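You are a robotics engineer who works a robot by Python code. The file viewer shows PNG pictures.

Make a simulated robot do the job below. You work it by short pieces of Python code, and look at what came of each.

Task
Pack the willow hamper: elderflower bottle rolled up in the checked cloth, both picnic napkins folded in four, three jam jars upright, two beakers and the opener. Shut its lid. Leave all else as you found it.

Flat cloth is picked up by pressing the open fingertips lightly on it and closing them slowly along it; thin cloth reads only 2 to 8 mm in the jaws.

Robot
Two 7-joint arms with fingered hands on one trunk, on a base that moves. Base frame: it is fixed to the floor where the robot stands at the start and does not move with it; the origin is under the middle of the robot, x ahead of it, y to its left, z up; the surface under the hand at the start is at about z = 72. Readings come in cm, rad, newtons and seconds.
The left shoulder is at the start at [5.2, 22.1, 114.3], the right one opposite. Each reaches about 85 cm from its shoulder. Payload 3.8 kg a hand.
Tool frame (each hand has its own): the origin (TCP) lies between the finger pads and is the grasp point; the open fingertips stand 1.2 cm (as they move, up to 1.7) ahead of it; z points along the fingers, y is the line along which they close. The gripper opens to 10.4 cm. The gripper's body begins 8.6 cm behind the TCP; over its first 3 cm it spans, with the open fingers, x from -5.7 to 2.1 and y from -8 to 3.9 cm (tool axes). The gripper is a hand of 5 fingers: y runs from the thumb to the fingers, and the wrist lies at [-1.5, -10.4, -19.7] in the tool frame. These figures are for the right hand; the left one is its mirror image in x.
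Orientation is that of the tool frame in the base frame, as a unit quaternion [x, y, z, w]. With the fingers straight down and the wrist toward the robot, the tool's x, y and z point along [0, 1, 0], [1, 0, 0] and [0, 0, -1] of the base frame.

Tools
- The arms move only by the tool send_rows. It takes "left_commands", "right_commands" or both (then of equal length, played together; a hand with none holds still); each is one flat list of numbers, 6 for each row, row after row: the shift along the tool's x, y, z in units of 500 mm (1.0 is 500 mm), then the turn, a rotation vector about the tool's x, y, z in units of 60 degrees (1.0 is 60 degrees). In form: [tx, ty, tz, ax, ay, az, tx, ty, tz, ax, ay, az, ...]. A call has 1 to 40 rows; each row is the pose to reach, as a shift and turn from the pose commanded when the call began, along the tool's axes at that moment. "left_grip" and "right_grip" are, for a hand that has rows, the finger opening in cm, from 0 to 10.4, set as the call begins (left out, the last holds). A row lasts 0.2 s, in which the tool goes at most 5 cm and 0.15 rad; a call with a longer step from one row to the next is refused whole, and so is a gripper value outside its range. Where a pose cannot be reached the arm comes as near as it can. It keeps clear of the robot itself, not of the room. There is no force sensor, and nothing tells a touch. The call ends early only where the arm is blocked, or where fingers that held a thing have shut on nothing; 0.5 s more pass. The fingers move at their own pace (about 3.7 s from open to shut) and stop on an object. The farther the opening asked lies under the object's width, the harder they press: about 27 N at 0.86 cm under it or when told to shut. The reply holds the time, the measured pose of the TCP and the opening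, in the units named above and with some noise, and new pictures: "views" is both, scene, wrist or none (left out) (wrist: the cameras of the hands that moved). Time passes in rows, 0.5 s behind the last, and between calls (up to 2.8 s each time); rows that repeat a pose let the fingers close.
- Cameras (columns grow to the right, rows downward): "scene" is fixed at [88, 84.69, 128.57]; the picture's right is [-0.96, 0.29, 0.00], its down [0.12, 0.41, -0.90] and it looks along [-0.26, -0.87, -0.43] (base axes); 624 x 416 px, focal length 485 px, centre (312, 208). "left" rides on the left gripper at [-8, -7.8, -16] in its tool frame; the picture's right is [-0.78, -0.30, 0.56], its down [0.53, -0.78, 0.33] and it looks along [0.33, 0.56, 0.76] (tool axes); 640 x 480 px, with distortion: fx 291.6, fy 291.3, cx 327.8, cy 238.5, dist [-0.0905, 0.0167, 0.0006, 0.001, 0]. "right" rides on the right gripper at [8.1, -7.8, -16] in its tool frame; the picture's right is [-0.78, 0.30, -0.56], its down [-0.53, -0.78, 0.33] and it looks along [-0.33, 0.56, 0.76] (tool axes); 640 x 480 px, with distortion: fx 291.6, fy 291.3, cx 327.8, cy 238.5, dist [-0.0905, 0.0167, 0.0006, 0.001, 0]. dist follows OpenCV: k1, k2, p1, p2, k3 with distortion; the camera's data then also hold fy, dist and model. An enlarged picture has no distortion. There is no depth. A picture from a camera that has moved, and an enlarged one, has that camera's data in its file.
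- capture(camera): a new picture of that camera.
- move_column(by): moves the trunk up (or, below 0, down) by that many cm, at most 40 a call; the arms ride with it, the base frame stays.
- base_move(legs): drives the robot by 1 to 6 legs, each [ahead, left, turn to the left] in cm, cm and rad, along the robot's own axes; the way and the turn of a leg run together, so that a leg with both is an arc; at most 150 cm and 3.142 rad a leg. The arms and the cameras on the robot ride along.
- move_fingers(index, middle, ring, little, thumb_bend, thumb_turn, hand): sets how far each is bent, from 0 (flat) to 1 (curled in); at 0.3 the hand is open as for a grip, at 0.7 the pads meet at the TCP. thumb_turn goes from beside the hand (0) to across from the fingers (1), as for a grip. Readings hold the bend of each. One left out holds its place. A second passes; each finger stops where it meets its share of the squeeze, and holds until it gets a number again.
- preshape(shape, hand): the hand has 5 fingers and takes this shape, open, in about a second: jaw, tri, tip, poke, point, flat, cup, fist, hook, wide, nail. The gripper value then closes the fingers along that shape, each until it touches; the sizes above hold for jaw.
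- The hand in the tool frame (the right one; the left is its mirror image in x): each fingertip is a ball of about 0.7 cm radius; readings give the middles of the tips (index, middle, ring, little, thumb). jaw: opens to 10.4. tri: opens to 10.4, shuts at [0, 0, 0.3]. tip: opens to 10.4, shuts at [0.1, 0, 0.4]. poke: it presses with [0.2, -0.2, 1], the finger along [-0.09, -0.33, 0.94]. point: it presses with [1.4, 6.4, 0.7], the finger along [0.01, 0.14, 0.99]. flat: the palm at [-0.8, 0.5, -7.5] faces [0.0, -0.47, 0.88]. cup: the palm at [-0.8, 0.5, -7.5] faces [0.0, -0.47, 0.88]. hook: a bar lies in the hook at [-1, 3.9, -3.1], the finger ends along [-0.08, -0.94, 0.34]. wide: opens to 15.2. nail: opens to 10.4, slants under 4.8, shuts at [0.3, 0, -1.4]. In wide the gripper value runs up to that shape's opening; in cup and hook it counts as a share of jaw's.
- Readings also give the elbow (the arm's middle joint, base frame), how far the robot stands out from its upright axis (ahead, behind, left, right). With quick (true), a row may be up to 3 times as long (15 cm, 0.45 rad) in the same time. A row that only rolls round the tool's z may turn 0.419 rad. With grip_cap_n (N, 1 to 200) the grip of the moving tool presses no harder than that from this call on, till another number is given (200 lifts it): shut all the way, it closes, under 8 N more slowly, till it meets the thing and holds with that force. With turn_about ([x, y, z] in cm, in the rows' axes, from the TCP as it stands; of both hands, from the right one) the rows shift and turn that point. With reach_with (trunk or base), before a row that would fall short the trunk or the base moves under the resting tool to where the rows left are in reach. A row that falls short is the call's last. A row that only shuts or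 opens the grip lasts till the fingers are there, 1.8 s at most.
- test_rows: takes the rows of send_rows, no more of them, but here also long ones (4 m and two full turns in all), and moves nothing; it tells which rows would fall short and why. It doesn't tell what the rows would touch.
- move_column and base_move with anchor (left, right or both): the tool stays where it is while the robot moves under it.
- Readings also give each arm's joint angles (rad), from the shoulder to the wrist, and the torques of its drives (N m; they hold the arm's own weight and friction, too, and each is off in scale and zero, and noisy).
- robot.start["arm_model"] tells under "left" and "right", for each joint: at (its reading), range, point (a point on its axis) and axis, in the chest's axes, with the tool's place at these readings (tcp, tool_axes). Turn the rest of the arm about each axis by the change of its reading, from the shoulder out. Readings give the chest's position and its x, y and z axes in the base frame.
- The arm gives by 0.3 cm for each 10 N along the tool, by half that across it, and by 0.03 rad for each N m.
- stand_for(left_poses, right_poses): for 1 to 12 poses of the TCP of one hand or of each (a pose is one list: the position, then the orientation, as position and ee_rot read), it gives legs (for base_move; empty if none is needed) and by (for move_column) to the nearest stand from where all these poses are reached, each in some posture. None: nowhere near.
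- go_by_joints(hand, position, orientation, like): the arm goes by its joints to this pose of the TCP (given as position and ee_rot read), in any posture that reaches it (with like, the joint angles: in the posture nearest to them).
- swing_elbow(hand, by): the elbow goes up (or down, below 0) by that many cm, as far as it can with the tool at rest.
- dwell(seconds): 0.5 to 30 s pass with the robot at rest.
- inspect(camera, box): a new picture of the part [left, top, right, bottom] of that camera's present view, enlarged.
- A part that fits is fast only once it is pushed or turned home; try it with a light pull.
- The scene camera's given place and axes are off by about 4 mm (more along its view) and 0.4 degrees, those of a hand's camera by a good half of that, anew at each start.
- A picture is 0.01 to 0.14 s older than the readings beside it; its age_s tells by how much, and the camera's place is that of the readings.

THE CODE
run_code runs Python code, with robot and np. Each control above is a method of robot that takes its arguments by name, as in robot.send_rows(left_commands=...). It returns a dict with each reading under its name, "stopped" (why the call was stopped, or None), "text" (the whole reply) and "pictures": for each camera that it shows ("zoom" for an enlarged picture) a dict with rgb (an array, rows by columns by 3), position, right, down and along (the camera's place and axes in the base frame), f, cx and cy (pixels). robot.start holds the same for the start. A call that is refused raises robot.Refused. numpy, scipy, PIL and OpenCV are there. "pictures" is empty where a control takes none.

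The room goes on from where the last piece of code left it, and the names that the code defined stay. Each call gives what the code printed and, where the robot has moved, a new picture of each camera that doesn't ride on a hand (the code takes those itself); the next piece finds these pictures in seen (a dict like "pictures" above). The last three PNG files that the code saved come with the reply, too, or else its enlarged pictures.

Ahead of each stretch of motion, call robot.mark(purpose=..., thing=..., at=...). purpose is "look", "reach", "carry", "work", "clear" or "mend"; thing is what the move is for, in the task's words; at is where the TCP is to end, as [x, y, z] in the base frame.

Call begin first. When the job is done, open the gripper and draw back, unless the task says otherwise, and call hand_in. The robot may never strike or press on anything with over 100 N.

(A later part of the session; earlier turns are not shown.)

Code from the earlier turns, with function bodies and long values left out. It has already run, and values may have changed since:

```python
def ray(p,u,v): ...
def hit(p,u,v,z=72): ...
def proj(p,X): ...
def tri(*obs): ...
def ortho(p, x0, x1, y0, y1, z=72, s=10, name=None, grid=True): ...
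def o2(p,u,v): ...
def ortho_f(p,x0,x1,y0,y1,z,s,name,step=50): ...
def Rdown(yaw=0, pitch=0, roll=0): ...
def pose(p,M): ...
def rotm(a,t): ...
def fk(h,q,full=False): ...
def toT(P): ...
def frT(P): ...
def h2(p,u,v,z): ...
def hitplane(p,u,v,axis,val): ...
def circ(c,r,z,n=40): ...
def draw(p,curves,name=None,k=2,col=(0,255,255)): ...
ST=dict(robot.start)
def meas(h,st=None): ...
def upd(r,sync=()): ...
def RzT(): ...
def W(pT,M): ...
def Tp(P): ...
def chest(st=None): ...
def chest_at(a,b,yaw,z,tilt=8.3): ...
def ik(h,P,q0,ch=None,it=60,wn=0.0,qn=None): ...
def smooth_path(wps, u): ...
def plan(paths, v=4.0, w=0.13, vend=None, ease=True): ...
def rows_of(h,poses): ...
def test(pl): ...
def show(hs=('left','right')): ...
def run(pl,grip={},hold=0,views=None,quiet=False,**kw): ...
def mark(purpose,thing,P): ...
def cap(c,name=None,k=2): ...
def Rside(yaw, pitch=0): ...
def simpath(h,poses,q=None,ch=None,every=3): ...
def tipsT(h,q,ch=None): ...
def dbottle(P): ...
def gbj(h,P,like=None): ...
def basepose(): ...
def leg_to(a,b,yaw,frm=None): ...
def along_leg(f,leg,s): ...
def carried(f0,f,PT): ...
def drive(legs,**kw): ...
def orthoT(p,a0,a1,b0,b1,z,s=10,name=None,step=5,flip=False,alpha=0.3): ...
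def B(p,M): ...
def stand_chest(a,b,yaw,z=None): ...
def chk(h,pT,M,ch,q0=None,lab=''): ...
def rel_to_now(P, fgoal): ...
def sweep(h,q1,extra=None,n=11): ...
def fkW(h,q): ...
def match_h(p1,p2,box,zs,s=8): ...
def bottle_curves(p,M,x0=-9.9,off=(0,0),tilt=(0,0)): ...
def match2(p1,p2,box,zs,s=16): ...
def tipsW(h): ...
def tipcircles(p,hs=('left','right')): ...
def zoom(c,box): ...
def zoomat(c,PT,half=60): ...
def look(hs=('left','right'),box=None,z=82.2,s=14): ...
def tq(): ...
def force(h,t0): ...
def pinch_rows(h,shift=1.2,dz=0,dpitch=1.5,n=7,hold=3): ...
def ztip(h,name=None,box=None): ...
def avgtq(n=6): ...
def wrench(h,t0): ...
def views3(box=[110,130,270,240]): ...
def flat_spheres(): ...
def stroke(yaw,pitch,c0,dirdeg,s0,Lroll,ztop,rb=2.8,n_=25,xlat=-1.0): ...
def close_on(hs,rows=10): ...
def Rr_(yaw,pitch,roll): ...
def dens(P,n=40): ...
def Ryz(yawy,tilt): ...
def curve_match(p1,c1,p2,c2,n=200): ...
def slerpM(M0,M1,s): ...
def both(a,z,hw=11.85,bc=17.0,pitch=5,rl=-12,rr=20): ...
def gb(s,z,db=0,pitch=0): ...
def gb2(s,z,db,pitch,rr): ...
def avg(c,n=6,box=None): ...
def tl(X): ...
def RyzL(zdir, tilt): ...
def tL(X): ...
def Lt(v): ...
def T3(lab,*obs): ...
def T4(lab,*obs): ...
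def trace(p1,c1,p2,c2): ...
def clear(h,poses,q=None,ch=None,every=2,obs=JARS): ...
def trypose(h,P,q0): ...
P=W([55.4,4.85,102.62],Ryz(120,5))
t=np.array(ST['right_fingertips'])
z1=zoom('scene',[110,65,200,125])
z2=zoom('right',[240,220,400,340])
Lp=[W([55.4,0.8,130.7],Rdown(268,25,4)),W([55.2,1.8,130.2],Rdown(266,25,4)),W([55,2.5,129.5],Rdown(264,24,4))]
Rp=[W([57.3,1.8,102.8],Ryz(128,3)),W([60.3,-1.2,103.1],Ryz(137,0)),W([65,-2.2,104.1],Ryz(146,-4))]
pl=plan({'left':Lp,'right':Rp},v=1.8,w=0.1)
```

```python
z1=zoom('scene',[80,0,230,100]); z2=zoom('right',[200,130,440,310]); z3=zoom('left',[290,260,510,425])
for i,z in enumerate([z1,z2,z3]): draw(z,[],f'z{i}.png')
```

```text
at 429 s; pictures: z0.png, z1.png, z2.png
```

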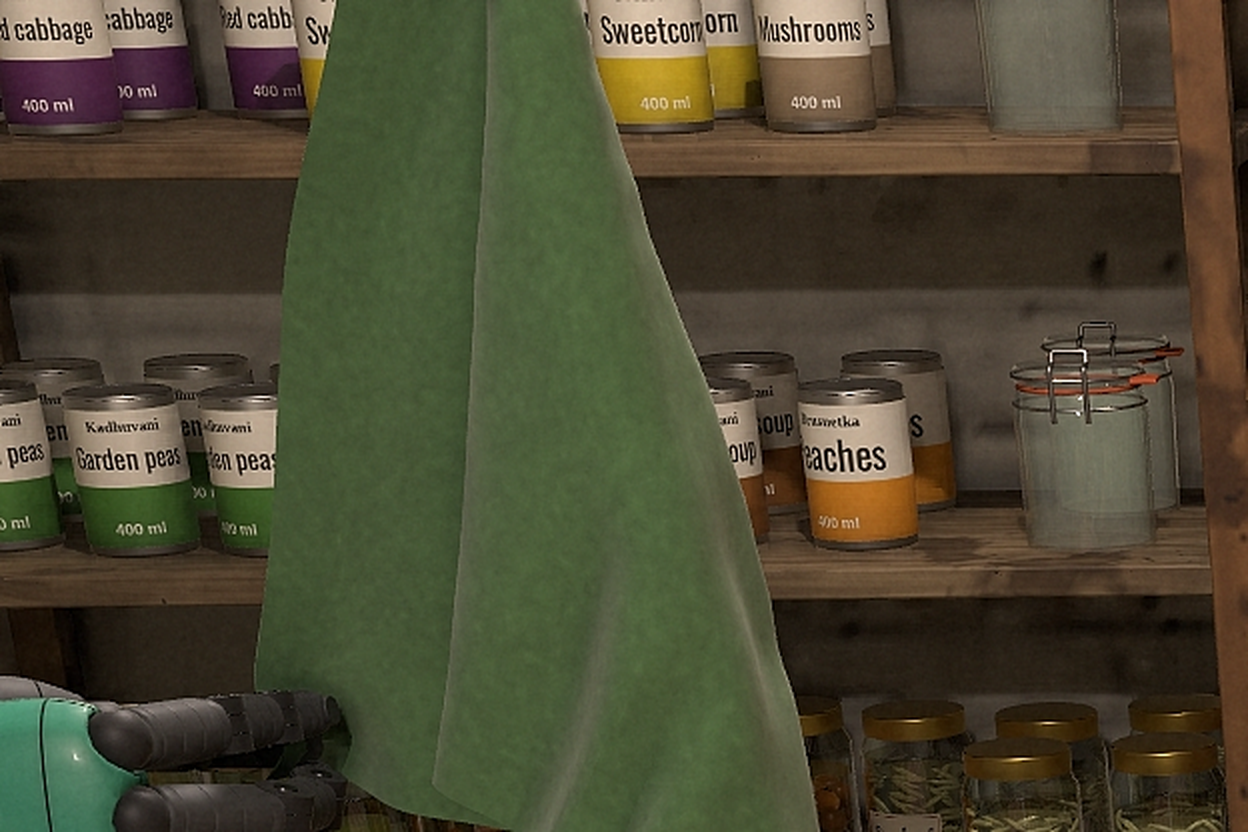

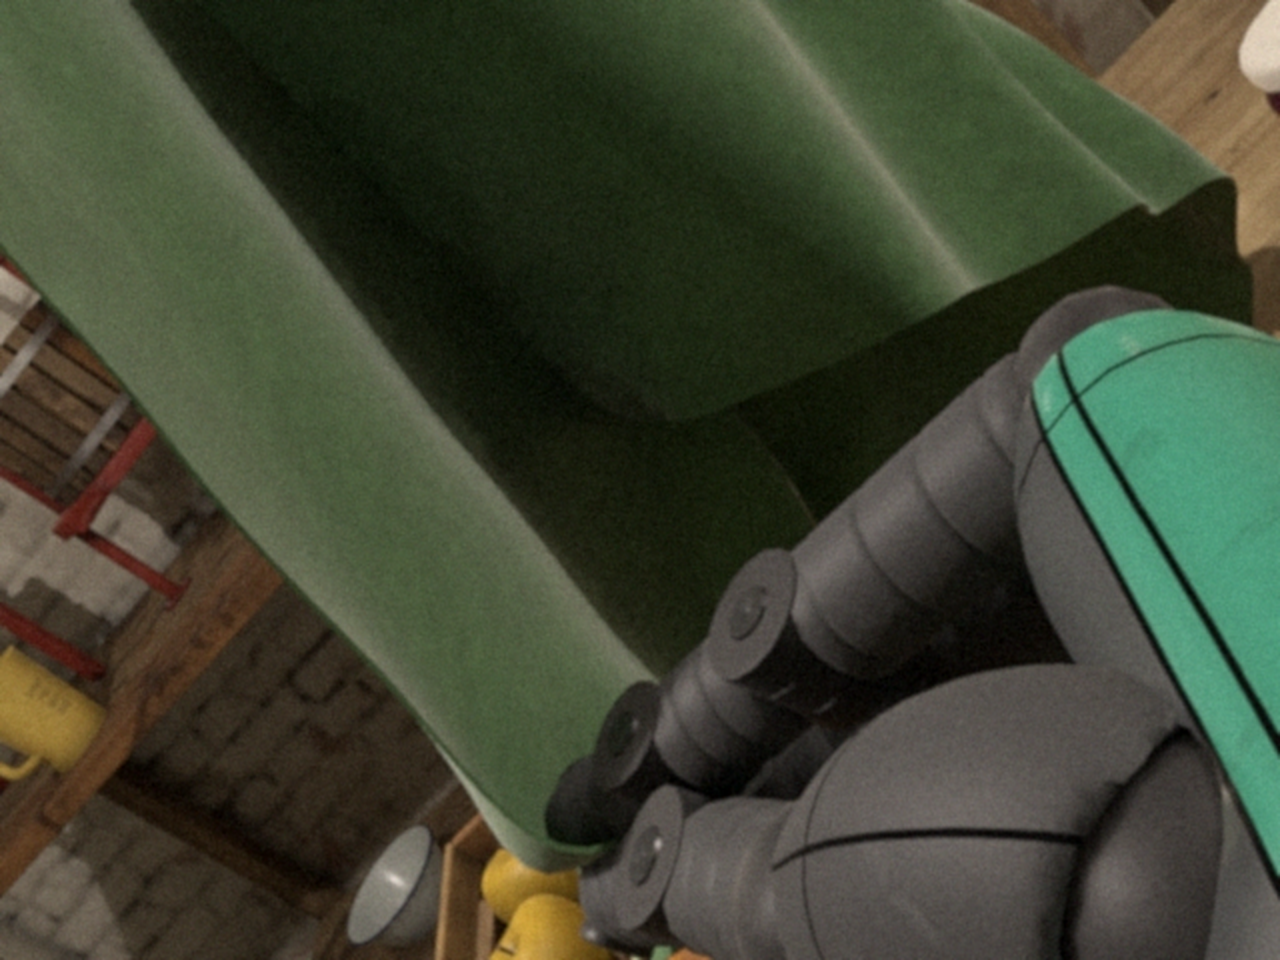

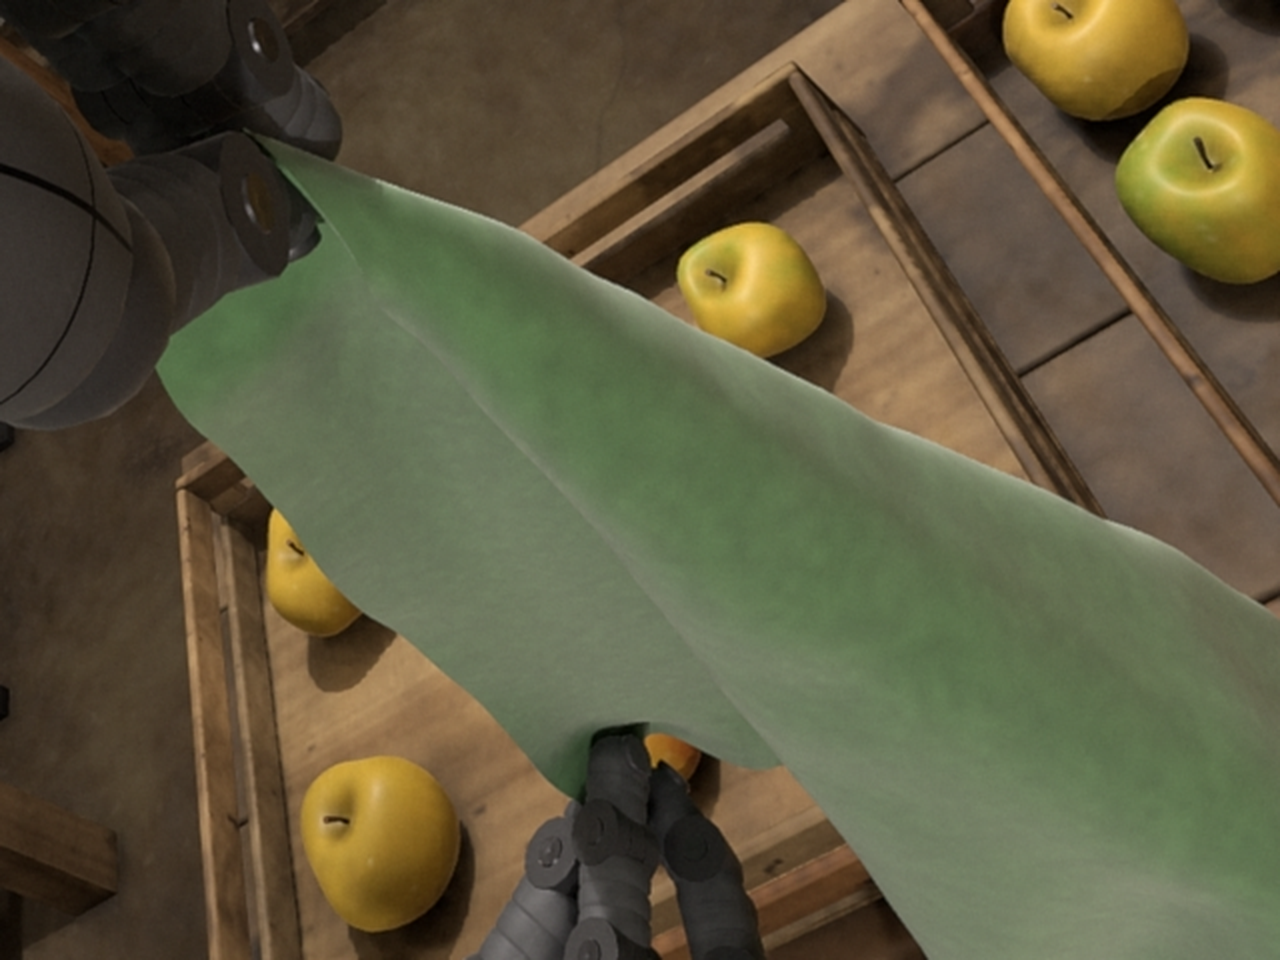

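```python
Lp=[W([56,2.5,128.3],Rdown(265,23,3)),W([57.5,2.5,125.5],Rdown(266,20,2)),W([60,2.6,121.5],Rdown(268,14,0)),W([62,2.7,117.5],Rdown(270,8,0))]
Rp=[W([69.3,4.9,104.6],Rdown(152,3,72)),W([69.7,17.2,106.4],Rdown(162,10,56)),W([65.2,27,111.5],Rdown(172,20,38)),W([62,29.4,119.4],Rdown(180,30,20))]
pl=plan({'left':Lp,'right':Rp},v=3.0,w=0.1)
test(pl);q1=simpath('left',pl['left']);q2=clear('right',pl['right'],every=2)
print([round(float(np.linalg.norm(a[0]-b[0])),1) for a,b in zip(pl['left'],pl['right'])])
L2=[W([62,2.7,108],Rdown(272,0,0)),W([55,2.7,101.5],Rdown(272,0,0)),W([45,2.7,93.5],Rdown(270,0,0)),W([43,2.7,91],Rdown(270,0,0)),W([52,2.7,86.8],Rdown(275,-5,0)),W([58.5,2.7,85],Rdown(285,-12,0))]
R2=[W([62,29.4,110],Rdown(180,20,15)),W([55,29.4,103.5],Rdown(180,10,10)),W([45,29.4,95.5],Rdown(180,0,5)),W([42,29.4,93],Rdown(180,0,0)),W([52,29.4,87.3],Rdown(180,10,0)),W([60.5,29.4,85],Rdown(180,20,0))]
print('L2');simpath('left',L2,q1,every=1);print('R2');clear('right',R2,q2,every=1)
```

```text
16 rows: right hand would fall short: row 9, 10, 11, 12, 13, 14 (row 9: joint 4, 5 at its end (1 is at the shoulder); short by 1.9 cm and 0.052 rad; another posture of the arm reaches the last pose; with reach_with the robot looks for a place from which the rows are in reach)
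0 [ 2.61  0.04 -2.27  0.97  1.54 -1.99  1.58] 0.0 0.00 elb [ 86.73   7.47 136.36] wr [ 57.07  19.97 143.26]
3 [ 2.64  0.1  -2.26  1.08  1.57 -2.    1.67] 0.0 0.00 elb [ 87.61   6.05 136.88] wr [ 58.13  19.68 142.26]
6 [ 2.65  0.15 -2.24  1.2   1.6  -1.99  1.76] 0.0 0.00 elb [ 88.34   4.47 137.1 ] wr [ 59.13  19.16 140.92]
9 [ 2.67  0.24 -2.22  1.34  1.65 -1.98  1.89] 0.0 0.00 elb [ 89.41   2.21 137.2 ] wr [ 60.75  18.27 139.33]
12 [ 2.67  0.34 -2.2   1.5   1.72 -1.96  2.03] 0.0 0.00 elb [ 90.56  -0.52 136.84] wr [ 62.63  16.91 137.29]
15 [ 2.66  0.41 -2.2   1.58  1.77 -1.94  2.11] 0.0 0.00 elb [ 91.03  -2.26 136.23] wr [ 63.5   15.78 135.58]
0 [ 1.07 -0.21 -1.45  1.62  2.58  1.59 -0.31] e0.0 elb [76.9 40.3 98.1] wr [ 85.4   9.2 104.6] cam [ 80.6   6.7 113.8] quince 13.6 red 22.1 blue 24.4
2 [ 1.06 -0.08 -1.42  1.92  2.71  1.72 -0.54] e0.0 elb [75.4 43.8 97.5] wr [ 87.6  14.9 107.8] cam [ 82.5  10.7 116.2] quince 12.8 red 20.5 blue 21.6
4 [ 1.08  0.08 -1.37  2.19  2.84  1.8  -0.74] e0.0 elb [73.7 48.3 97.7] wr [ 87.7  21.4 110.6] cam [ 82.9  15.7 118.1] quince 13.8 red 19.8 blue 18.9
6 [ 0.91  0.19 -1.2   2.4   2.86  1.81 -1.08] e0.0 elb [75.9 52.3 94.4] wr [ 87.   27.6 113.1] cam [ 82.7  20.5 119.8] quince 16.0 red 21.9 blue 19.3
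8 [ 0.67  0.13 -0.91  2.51  2.86  1.8  -1.58] e0.8 elb [80.7 51.8 90.3] wr [ 84.7  32.1 116.4] cam [ 81.3  24.7 121.7] quince 18.1 red 25.6 blue 23.6
9 [ 0.61  0.02 -0.76  2.51  2.86  1.82 -1.86] e1.7 elb [82.6 49.1 89.5] wr [ 82.9  33.5 118.5] cam [ 80.5  26.5 122.8] quince 18.3 red 26.5 blue 25.6
10 [ 0.6  -0.1  -0.63  2.51  2.86  1.86 -2.12] e1.9 elb [83.4 46.2 89.8] wr [ 81.3  35.3 120.8] cam [ 79.6  27.9 124.1] quince 18.0 red 26.9 blue 26.9
11 [ 0.65 -0.17 -0.53  2.51  2.86  1.92 -2.32] e1.5 elb [82.7 44.2 90.9] wr [ 80.5  36.9 122.9] cam [ 78.8  28.6 125.5] quince 17.0 red 26.1 blue 26.8
12 [ 0.72 -0.19 -0.48  2.51  2.86  1.98 -2.46] e0.6 elb [81.1 43.4 92.3] wr [ 80.5  38.  124.8] cam [ 78.4  28.6 127.1] quince 15.5 red 24.6 blue 25.7
14 [ 0.84 -0.39 -0.4   2.43  2.67  2.   -2.84] e0.0 elb [80.9 37.9 96. ] wr [ 80.1  37.9 129. ] cam [ 77.7  27.6 130.3] quince 15.8 red 25.4 blue 28.3
15 [ 0.88 -0.39 -0.4   2.41  2.66  2.01 -2.86] e0.0 elb [80.1 37.8 96.9] wr [ 80.1  37.6 129.8] cam [ 77.7  27.3 130.9] quince 15.5 red 24.9 blue 27.9
[27.8, 27.7, 27.5, 27.2, 27.0, 26.9, 27.0, 27.0, 26.9, 26.9, 27.0, 26.8, 26.6, 26.6, 26.7, 26.8]
L2
0 [ 2.54  0.5  -2.23  1.72  1.78 -1.78  2.29] 0.0 0.00 elb [ 89.84  -5.29 133.13] wr [ 63.13  13.19 127.73]
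1 [ 2.32  0.35 -2.26  1.44  1.71 -1.66  2.24] 0.0 0.00 elb [ 84.16  -2.09 129.29] wr [ 56.13  13.19 121.23]
2 [ 1.96  0.05 -2.29  0.76  1.66 -1.55  1.97] 0.0 0.00 elb [ 77.81   5.35 119.8 ] wr [ 46.5   13.14 113.23]
3 [ 1.79 -0.09 -2.29  0.41  1.65 -1.53  1.83] 0.0 0.00 elb [ 76.91   9.27 115.05] wr [ 44.5   13.14 110.73]
4 [ 2.01  0.27 -2.31  1.24  1.65 -1.45  2.31] 0.0 0.00 elb [ 79.98  -0.88 121.1 ] wr [ 52.73  11.48 107.36]
5 [ 2.07  0.47 -2.32  1.55  1.69 -1.39  2.57] 0.0 0.00 elb [ 83.14  -5.9  122.22] wr [ 58.36   8.99 106.47]
R2
0 [ 0.64 -0.31 -0.47  2.42  2.64  1.98 -2.8 ] e0.0 elb [84.1 40.5 91.9] wr [ 78.2  36.  124. ] cam [ 75.3  25.7 123.8] quince 17.8 red 27.5 blue 29.4
1 [ 0.65 -0.3  -0.3   2.15  2.73  1.88 -2.82] e0.0 elb [83.4 41.1 91.9] wr [ 68.6  34.3 120.6] cam [ 65.7  24.2 119. ] quince 16.2 red 25.1 blue 27.5
2 [ 0.81 -0.27 -0.12  1.64  2.82  1.69 -2.83] e0.0 elb [79.5 41.7 94.4] wr [ 55.4  32.6 115. ] cam [ 52.8  22.7 112.1] quince 12.3 red 19.1 blue 22.6
3 [ 0.87 -0.24 -0.13  1.46  2.79  1.61 -2.82] e0.0 elb [78.1 42.2 95.4] wr [ 52.4  30.9 112.7] cam [ 49.8  21.3 109. ] quince 11.6 red 17.6 blue 21.5
4 [ 0.36 -0.2  -0.36  1.94  2.63  1.47 -2.73] e0.0 elb [89.8 45.2 87.5] wr [ 65.7  30.9 104.9] cam [ 62.5  21.3 101.7] quince 12.4 red 20.0 blue 24.8
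5 [-0.   -0.08 -0.58  2.19  2.38  1.29 -2.54] e0.0 elb [99.6 50.2 85.6] wr [ 77.1  30.9 100. ] cam [73.3 21.3 97.4] quince 16.4 red 25.3 blue 30.4
at 433 s; pictures: scene
```

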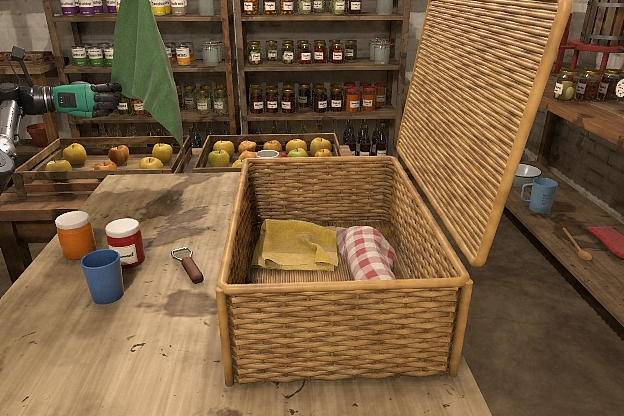

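```python
def fold_paths(a0,sa):
    Lp=[W([54.8,2.3,128],Rdown(265,23,3)),W([54.5,2,125],Rdown(266,20,2)),W([56,2,120.5],Rdown(268,14,0)),W([sa,2.3,115.5],Rdown(270,8,0))]
    Rp=[W([67.3,5.5,103.8],Rdown(152,3,72)),W([65.5,17.2,105.3],Rdown(162,8,56)),W([60.5,26.3,110],Rdown(170,14,42)),W([sa,29,117.3],Rdown(176,22,30))]
    L2=[W([a0+1,2.3,108.5],Rdown(272,0,0)),W([a0-7,2.3,101.5],Rdown(272,0,0)),W([a0-17,2.3,93.5],Rdown(266,0,0)),W([a0-19,2.3,91],Rdown(264,0,0)),W([a0-10,2.3,86.8],Rdown(275,-5,0)),W([a0-3.5,2.3,85],Rdown(285,-12,0))]
    R2=[W([a0+1,29,110.5],Rdown(178,20,25)),W([a0-7,29,103.5],Rdown(180,10,15)),W([a0-17,29,95.5],Rdown(180,0,10)),W([a0-20,29,93],Rdown(180,0,8)),W([a0-10,29,87.3],Rdown(180,8,8)),W([a0-1.5,29,85],Rdown(180,15,8))]
    return Lp,Rp,L2,R2
Lp,Rp,L2,R2=fold_paths(61,59)
pl=plan({'left':Lp+L2,'right':Rp+R2},v=3.0,w=0.1)
test(pl);q1=simpath('left',pl['left'],every=5);q2=clear('right',pl['right'],every=3)
print([round(float(np.linalg.norm(a[0]-b[0])),1) for a,b in zip(pl['left'],pl['right'])])
```

```text
34 rows: right hand would fall short: row 11, 12, 13, 14, 15, 16, 17, 18, 19, 20, 21, 22, 23, 24, 25, 26, 27, 28, 29, 30, 31 (row 11: the arm would meet the robot's body; short by 3.1 cm and 0.07 rad; another posture of the arm reaches the last pose; with reach_with the robot looks for a place from which the rows are in reach)
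0 [ 2.61  0.04 -2.28  0.96  1.54 -1.99  1.58] 0.0 0.00 elb [ 86.64   7.53 136.28] wr [ 56.95  19.95 143.22]
5 [ 2.58  0.09 -2.26  1.04  1.57 -1.97  1.68] 0.0 0.00 elb [ 86.42   6.08 135.82] wr [ 56.53  18.93 140.87]
10 [ 2.58  0.21 -2.23  1.24  1.64 -1.93  1.89] 0.0 0.00 elb [ 87.27   2.54 135.56] wr [ 57.78  17.05 137.52]
15 [ 2.57  0.48 -2.21  1.64  1.77 -1.83  2.22] 0.0 0.00 elb [ 89.95  -4.48 133.88] wr [ 62.53  13.44 130.56]
20 [ 2.28  0.32 -2.26  1.35  1.69 -1.65  2.2 ] 0.0 0.00 elb [ 83.21  -1.45 128.32] wr [ 54.51  12.79 120.7 ]
25 [ 1.85 -0.04 -2.28  0.52  1.63 -1.48  1.79] 0.0 0.00 elb [ 77.08   7.71 116.57] wr [ 44.88  12.55 111.68]
30 [ 2.    0.3  -2.3   1.25  1.66 -1.44  2.34] 0.0 0.00 elb [ 80.29  -1.7  120.82] wr [ 53.05  10.62 107.02]
33 [ 2.05  0.46 -2.3   1.49  1.69 -1.4   2.53] 0.0 0.00 elb [ 82.82  -5.67 121.72] wr [ 57.36   8.59 106.47]
0 [ 1.07 -0.2  -1.45  1.62  2.58  1.59 -0.31] e0.0 elb [76.8 40.6 98.1] wr [ 85.2   9.4 104.4] cam [ 80.4   6.9 113.6] quince 13.5 red 21.9 blue 24.2
3 [ 1.07  0.07 -1.38  2.06  2.81  1.7  -0.64] e0.0 elb [73.9 48.  97.5] wr [ 85.3  19.1 108.6] cam [ 80.4  14.  116.5] quince 13.6 red 19.8 blue 19.1
6 [ 0.71  0.18 -0.99  2.36  2.86  1.64 -1.28] e0.0 elb [79.6 53.  91. ] wr [ 82.5  28.5 112.8] cam [ 78.   21.3 119.3] quince 17.2 red 24.8 blue 22.5
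9 [ 0.39 -0.21 -0.52  2.47  2.86  1.65 -2.17] e0.0 elb [89.2 44.6 87.9] wr [ 78.2  35.8 117.7] cam [ 74.5  27.2 122.7] quince 21.0 red 30.0 blue 31.4
12 [ 0.71 -0.35 -0.3   2.4   2.86  1.88 -2.59] e0.0 elb [82.8 39.7 93.2] wr [ 75.7  39.  125.4] cam [ 72.8  29.2 128.6] quince 16.7 red 26.4 blue 28.6
15 [ 0.72 -0.3  -0.36  2.44  2.83  1.97 -2.66] e0.0 elb [81.9 40.8 93.1] wr [ 77.4  38.5 125.6] cam [ 74.8  28.4 127.5] quince 15.9 red 25.5 blue 27.4
18 [ 0.62 -0.23 -0.35  2.33  2.86  1.9  -2.68] e0.0 elb [83.6 43.1 90.9] wr [ 73.   36.7 121.4] cam [ 70.2  26.5 121.7] quince 16.9 red 25.9 blue 27.4
21 [ 0.69 -0.27 -0.2   2.    2.86  1.79 -2.78] e0.0 elb [82.1 42.1 92.3] wr [ 63.7  35.  118.6] cam [ 60.9  24.8 117.5] quince 14.5 red 22.7 blue 25.2
24 [ 0.81 -0.29 -0.06  1.63  2.86  1.65 -2.83] e0.0 elb [79.6 41.3 94.6] wr [ 54.6  33.9 114.7] cam [ 51.9  23.8 112.8] quince 12.3 red 18.9 blue 22.3
27 [ 0.65 -0.28 -0.11  1.67  2.82  1.5  -2.82] e0.0 elb [82.8 42.2 91.7] wr [ 56.3  33.2 108.9] cam [ 53.5  23.2 106.7] quince 10.9 red 17.0 blue 21.4
30 [ 0.27 -0.26 -0.28  2.01  2.71  1.38 -2.77] e0.0 elb [92.6 44.3 87.2] wr [ 66.5  33.2 103.9] cam [ 63.5  23.2 102. ] quince 12.4 red 19.3 blue 24.2
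33 [-0.02 -0.19 -0.44  2.21  2.58  1.25 -2.67] e0.0 elb [100.3  47.5  86.2] wr [ 74.6  33.2 101. ] cam [71.4 23.2 99.4] quince 14.9 red 22.9 blue 27.7
[27.8, 27.8, 27.6, 27.3, 27.0, 27.0, 27.1, 27.2, 27.2, 27.0, 27.0, 26.6, 26.4, 26.7, 26.8, 26.8, 26.8, 26.8, 26.8, 26.8, 26.8, 26.8, 26.8, 26.8, 26.8, 26.8, 26.8, 26.7, 26.7, 26.7, 26.7, 26.7, 26.8, 26.8]
at 437 s; pictures: scene
```

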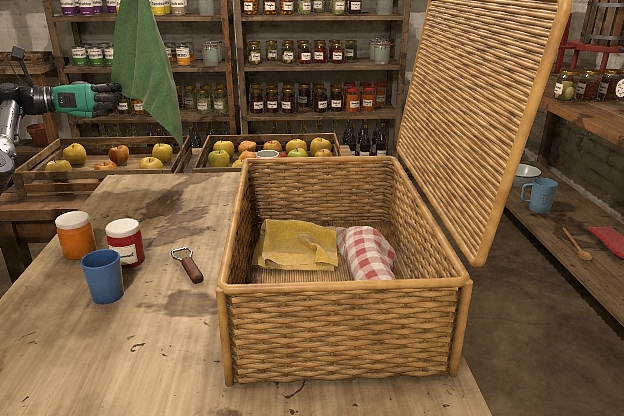

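```python
def fold_paths(a0,sa):
    Lp=[W([54.8,2.3,128.5],Rdown(265,23,3)),W([54.5,2,126.5],Rdown(266,21,2)),W([54.5,2,124],Rdown(267,18,2)),W([56,2,120.5],Rdown(268,14,0)),W([sa,2.3,115.5],Rdown(270,8,0))]
    Rp=[W([66.5,4.5,104.1],Rdown(170,0,100)),W([65,13,104.2],Rdown(197,0,102)),W([62,20,105.2],Rdown(215,5,80)),W([59.5,26.3,110],Rdown(210,18,48)),W([sa,29,117.3],Rdown(192,30,18))]
    L2=[W([a0+1,2.3,108.5],Rdown(272,0,0)),W([a0-7,2.3,101.5],Rdown(272,0,0)),W([a0-17,2.3,93.5],Rdown(266,0,0)),W([a0-19,2.3,91],Rdown(264,0,0)),W([a0-10,2.3,86.8],Rdown(275,-5,0)),W([a0-3.5,2.3,85],Rdown(285,-12,0))]
    R2=[W([a0+1,29,110.5],Rdown(186,20,10)),W([a0-7,29,103.5],Rdown(184,10,5)),W([a0-17,29,95.5],Rdown(182,0,5)),W([a0-20,29,93],Rdown(182,0,5)),W([a0-10,29,87.3],Rdown(182,8,5)),W([a0-1.5,29,85],Rdown(182,15,5))]
    return Lp,Rp,L2,R2
Lp,Rp,L2,R2=fold_paths(61,59)
pl=plan({'left':Lp+L2,'right':Rp+R2},v=3.0,w=0.12)
test(pl);q2=clear('right',pl['right'],every=2)
print([round(float(np.linalg.norm(a[0]-b[0])),1) for a,b in zip(pl['left'],pl['right'])])
```

```text
45 rows: every row is in reach
0 [ 1.07 -0.19 -1.46  1.61  2.55  1.54 -0.25] e0.0 elb [76.6 40.9 98. ] wr [ 84.6   9.4 103.6] cam [ 80.1   7.3 113. ] quince 13.4 red 21.8 blue 23.9
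2 [ 1.06  0.04 -1.5   1.82  2.5   1.35 -0.13] e0.0 elb [74.6 47.1 97. ] wr [ 83.1  15.6 101.4] cam [ 79.4  13.8 111.2] quince 12.8 red 19.9 blue 19.7
4 [ 1.07  0.28 -1.52  1.97  2.41  1.08  0.07] e0.0 elb [73.2 54.2 97.5] wr [79.8 22.  99. ] cam [ 76.9  20.5 109.2] quince 13.0 red 20.4 blue 18.0
6 [ 1.09  0.52 -1.51  2.04  2.29  0.74  0.34] e0.0 elb [73.1 60.9 99.3] wr [75.  28.1 98. ] cam [ 72.5  26.5 108.2] quince 12.0 red 19.8 blue 19.0
8 [ 1.08  0.73 -1.41  2.05  2.    0.34  0.71] e0.0 elb [ 74.5  66.7 101. ] wr [69.5 34.2 98.6] cam [ 67.4  31.8 108.8] quince 10.1 red 16.9 blue 18.2
10 [ 1.39  0.87 -1.6   2.01  1.19  0.22  1.63] e0.0 elb [ 73.3  69.7 107.9] wr [ 64.2  38.6 101.7] cam [ 63.7  34.7 111.5] quince 12.4 red 14.8 blue 17.6
12 [ 1.91  0.88 -2.06  1.93  0.78  0.39  2.14] e0.0 elb [ 72.6  69.8 117.3] wr [ 59.7  41.8 105.7] cam [ 61.1  36.5 114.8] quince 16.5 red 16.7 blue 18.8
14 [ 2.18  0.93 -2.24  1.98  0.59  0.37  2.25] e0.0 elb [ 74.7  71.5 121.7] wr [ 59.1  44.8 110.5] cam [ 62.   38.3 118.5] quince 21.7 red 21.4 blue 22.1
16 [ 2.43  0.97 -2.38  2.07  0.48  0.23  2.29] e0.0 elb [ 77.4  73.1 125. ] wr [ 61.   46.3 115. ] cam [ 64.6  38.7 121.5] quince 26.2 red 26.2 blue 26.4
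18 [ 2.72  0.95 -2.54  2.19  0.42  0.05  2.34] e0.0 elb [ 80.6  73.5 128.9] wr [ 64.3  46.6 119.1] cam [ 67.9  37.9 124. ] quince 30.2 red 30.9 blue 31.0
20 [ 2.87  0.94 -2.54  2.3   0.87 -0.23  1.9 ] e0.0 elb [ 82.9  74.  130.6] wr [ 68.3  45.6 122.6] cam [ 71.   35.9 126. ] quince 33.7 red 35.4 blue 35.7
22 [ 2.97  0.89 -2.46  2.37  0.88 -0.52  1.94] e0.0 elb [ 84.4  73.1 132.7] wr [ 72.2  43.4 125.4] cam [ 73.6  33.1 127.5] quince 36.8 red 39.3 blue 40.0
24 [ 2.97  0.8  -2.31  2.37  1.02 -0.83  1.9 ] e0.0 elb [ 84.4  71.  134.8] wr [ 75.2  40.1 128. ] cam [ 74.8  29.5 128.8] quince 39.6 red 42.9 blue 44.2
26 [ 2.95  0.65 -2.26  2.39  1.19 -0.98  1.98] e0.0 elb [ 84.1  67.1 137.3] wr [ 77.5  36.8 126.3] cam [ 75.7  26.3 125.9] quince 38.6 red 42.8 blue 44.8
28 [ 2.84  0.52 -2.29  2.31  1.25 -1.    1.98] e0.0 elb [ 81.6  63.4 137.7] wr [ 75.1  34.4 123.5] cam [ 72.8  24.1 121.9] quince 35.4 red 39.5 blue 42.2
30 [ 2.71  0.47 -2.35  2.13  1.27 -0.93  1.86] e0.0 elb [ 78.5  61.3 136.2] wr [ 69.   33.4 121.5] cam [ 66.6  23.3 119.3] quince 32.5 red 35.4 blue 38.6
32 [ 2.56  0.42 -2.39  1.93  1.33 -0.86  1.74] e0.0 elb [ 75.6  59.4 133.9] wr [ 63.   32.8 119.1] cam [ 60.7  22.8 116.5] quince 29.9 red 31.5 blue 35.1
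34 [ 2.4   0.38 -2.4   1.7   1.44 -0.79  1.56] e0.0 elb [ 72.8  57.7 130.7] wr [ 56.9  32.6 116.5] cam [ 54.6  22.6 113.6] quince 27.8 red 28.1 blue 32.1
36 [ 2.24  0.33 -2.39  1.47  1.5  -0.74  1.42] e0.0 elb [ 70.5  55.8 127.1] wr [ 51.7  32.6 113.3] cam [ 49.4  22.6 110.4] quince 26.1 red 25.0 blue 29.3
38 [ 2.28  0.3  -2.48  1.66  1.22 -0.7   1.79] e0.0 elb [ 70.9  55.4 127.9] wr [ 56.4  32.6 109. ] cam [ 53.9  22.6 106.3] quince 20.6 red 20.9 blue 26.0
40 [ 2.29  0.3  -2.51  1.9   0.91 -0.82  2.16] e0.0 elb [ 71.   55.2 128.2] wr [ 63.1  32.7 105.6] cam [ 60.4  22.7 103.1] quince 16.5 red 19.3 blue 24.8
42 [ 2.26  0.27 -2.5   2.09  0.7  -1.03  2.42] e0.0 elb [ 70.6  54.3 127.4] wr [ 70.1  32.7 102.6] cam [ 67.2  22.7 100.3] quince 14.5 red 20.8 blue 26.0
44 [ 2.23  0.23 -2.48  2.2   0.63 -1.19  2.54] e0.0 elb [ 70.3  53.  126.8] wr [ 74.5  32.7 101.2] cam [71.6 22.7 99.1] quince 15.1 red 23.2 blue 27.7
[27.7, 27.6, 27.5, 27.3, 27.1, 26.9, 26.8, 26.9, 27.0, 27.1, 27.0, 27.0, 27.1, 27.1, 27.0, 26.9, 26.9, 26.8, 26.6, 26.5, 26.3, 26.3, 26.4, 26.5, 26.8, 26.8, 26.8, 26.8, 26.8, 26.8, 26.8, 26.8, 26.8, 26.8, 26.8, 26.8, 26.8, 26.8, 26.7, 26.7, 26.7, 26.7, 26.7, 26.8, 26.8]
at 441 s; pictures: scene
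```

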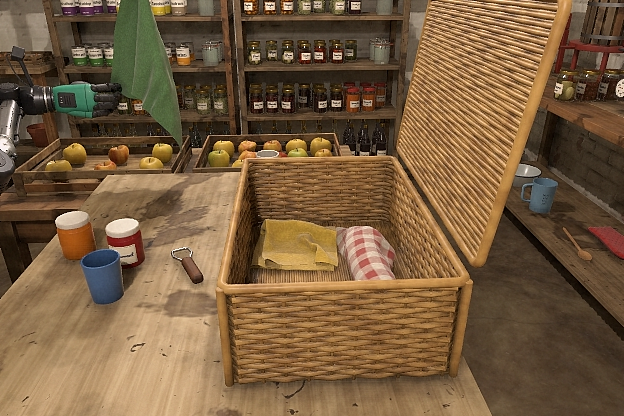

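```python
pl=plan({'left':Lp,'right':Rp},v=2.8,w=0.11)
test(pl)
mark('work','picnic napkin (spread its edge)',frT([59,29,117.3]))
run(pl,hold=2)
p=cap('scene','s.png'); pr=cap('right','r.png'); pL=cap('left','l.png')
```

```text
28 rows: every row is in reach
left T [ 58.87   2.35 115.41] err [-0.13  0.05 -0.09] 0.003 grip 0.0 bend [0.69, 0.7, 0.72, 0.72, 0.72, 1.0] q [ 2.58  0.35 -2.21  1.48  1.72 -1.89  2.09] elb [ 88.65  -1.25 135.1 ]
right T [ 58.89  29.03 117.28] err [-0.11  0.03 -0.02] 0.003 grip 0.0 bend [0.68, 0.68, 0.72, 0.72, 0.7, 1.0] q [ 1.5   0.83 -0.88  2.37  0.76 -1.5   1.32] elb [ 72.08  69.03 112.29]
at 457 s; pictures: scene, s.png, r.png, l.png
```

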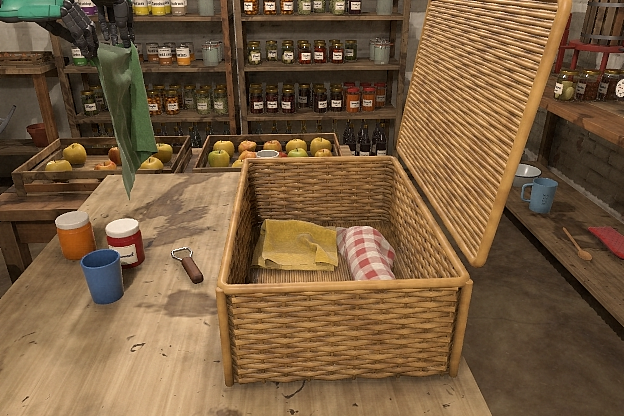

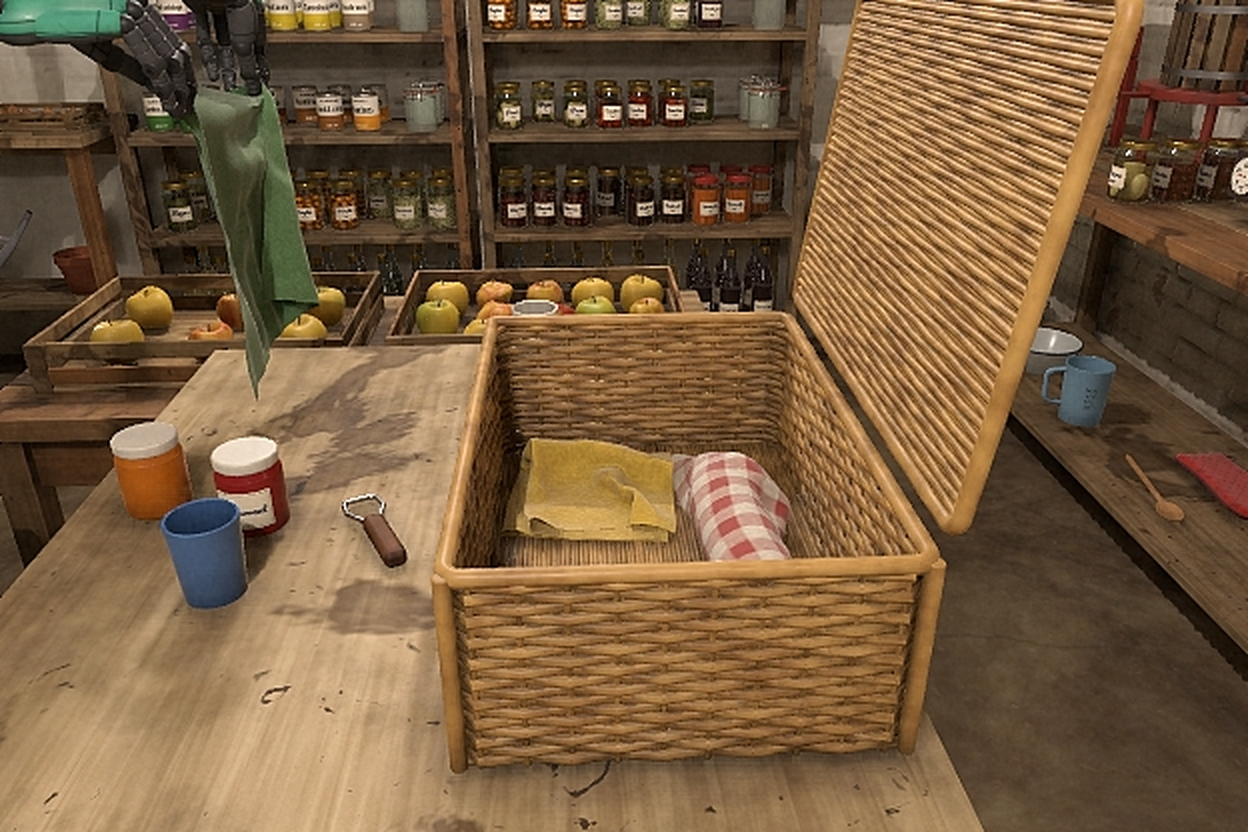

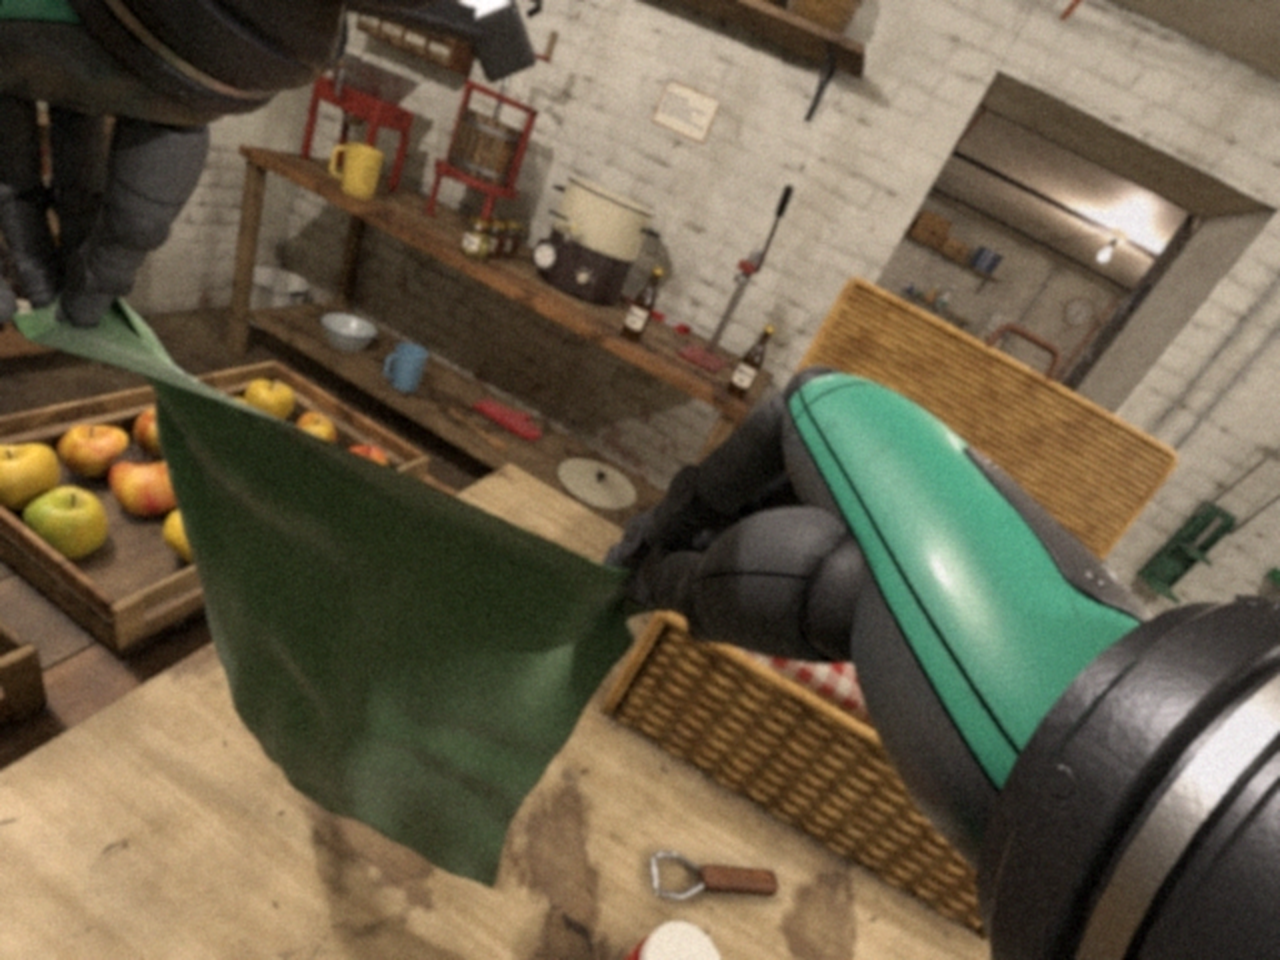

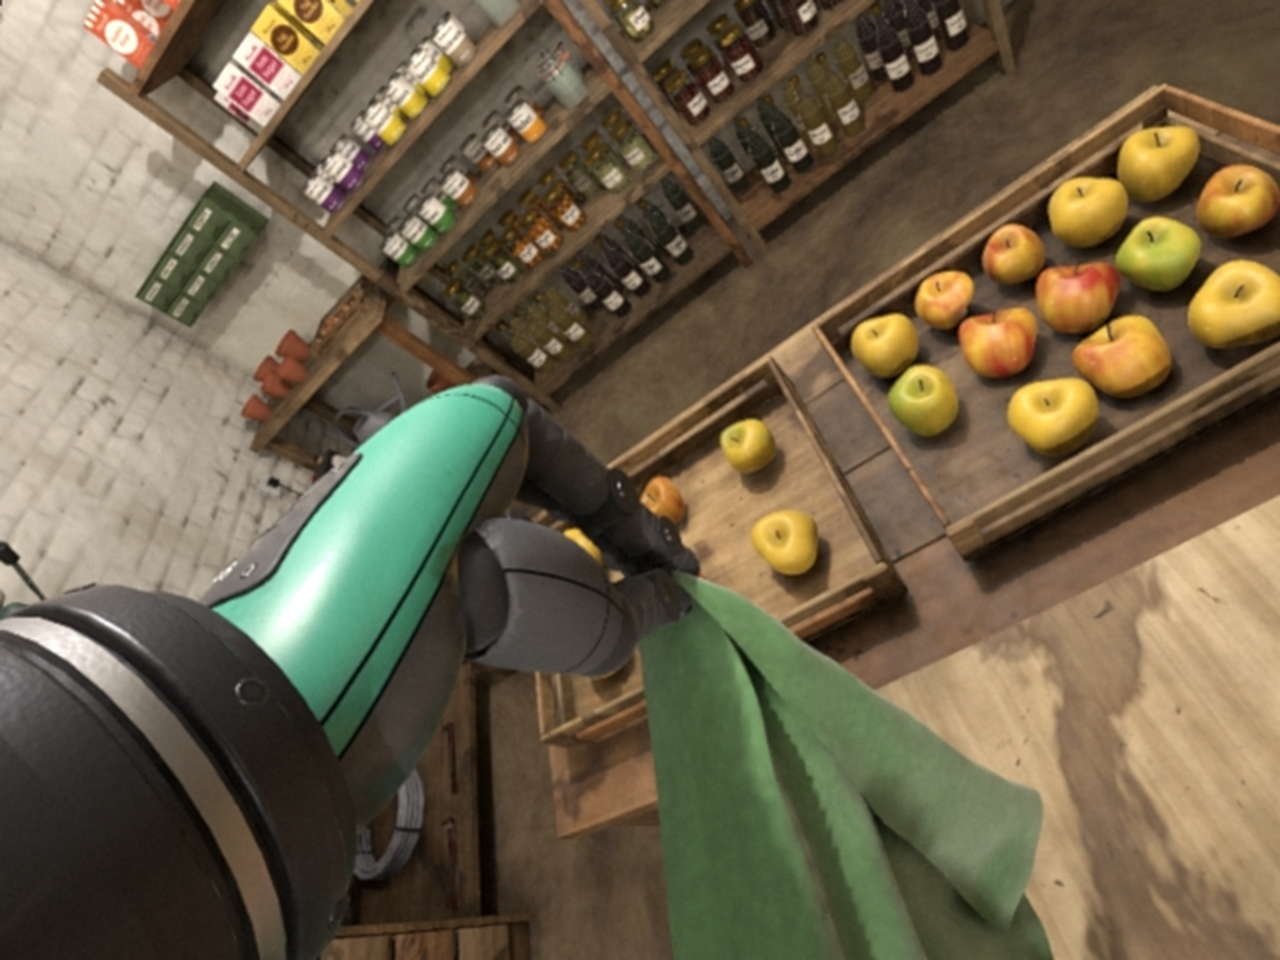

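```python
z1=zoom('scene',[30,30,270,200]); z2=zoom('right',[0,120,400,460]); z3=zoom('left',[280,260,570,480])
for i,z in enumerate([z1,z2,z3]): draw(z,[],f'z{i}.png')
```

```text
at 462 s; pictures: z0.png, z1.png, z2.png
```

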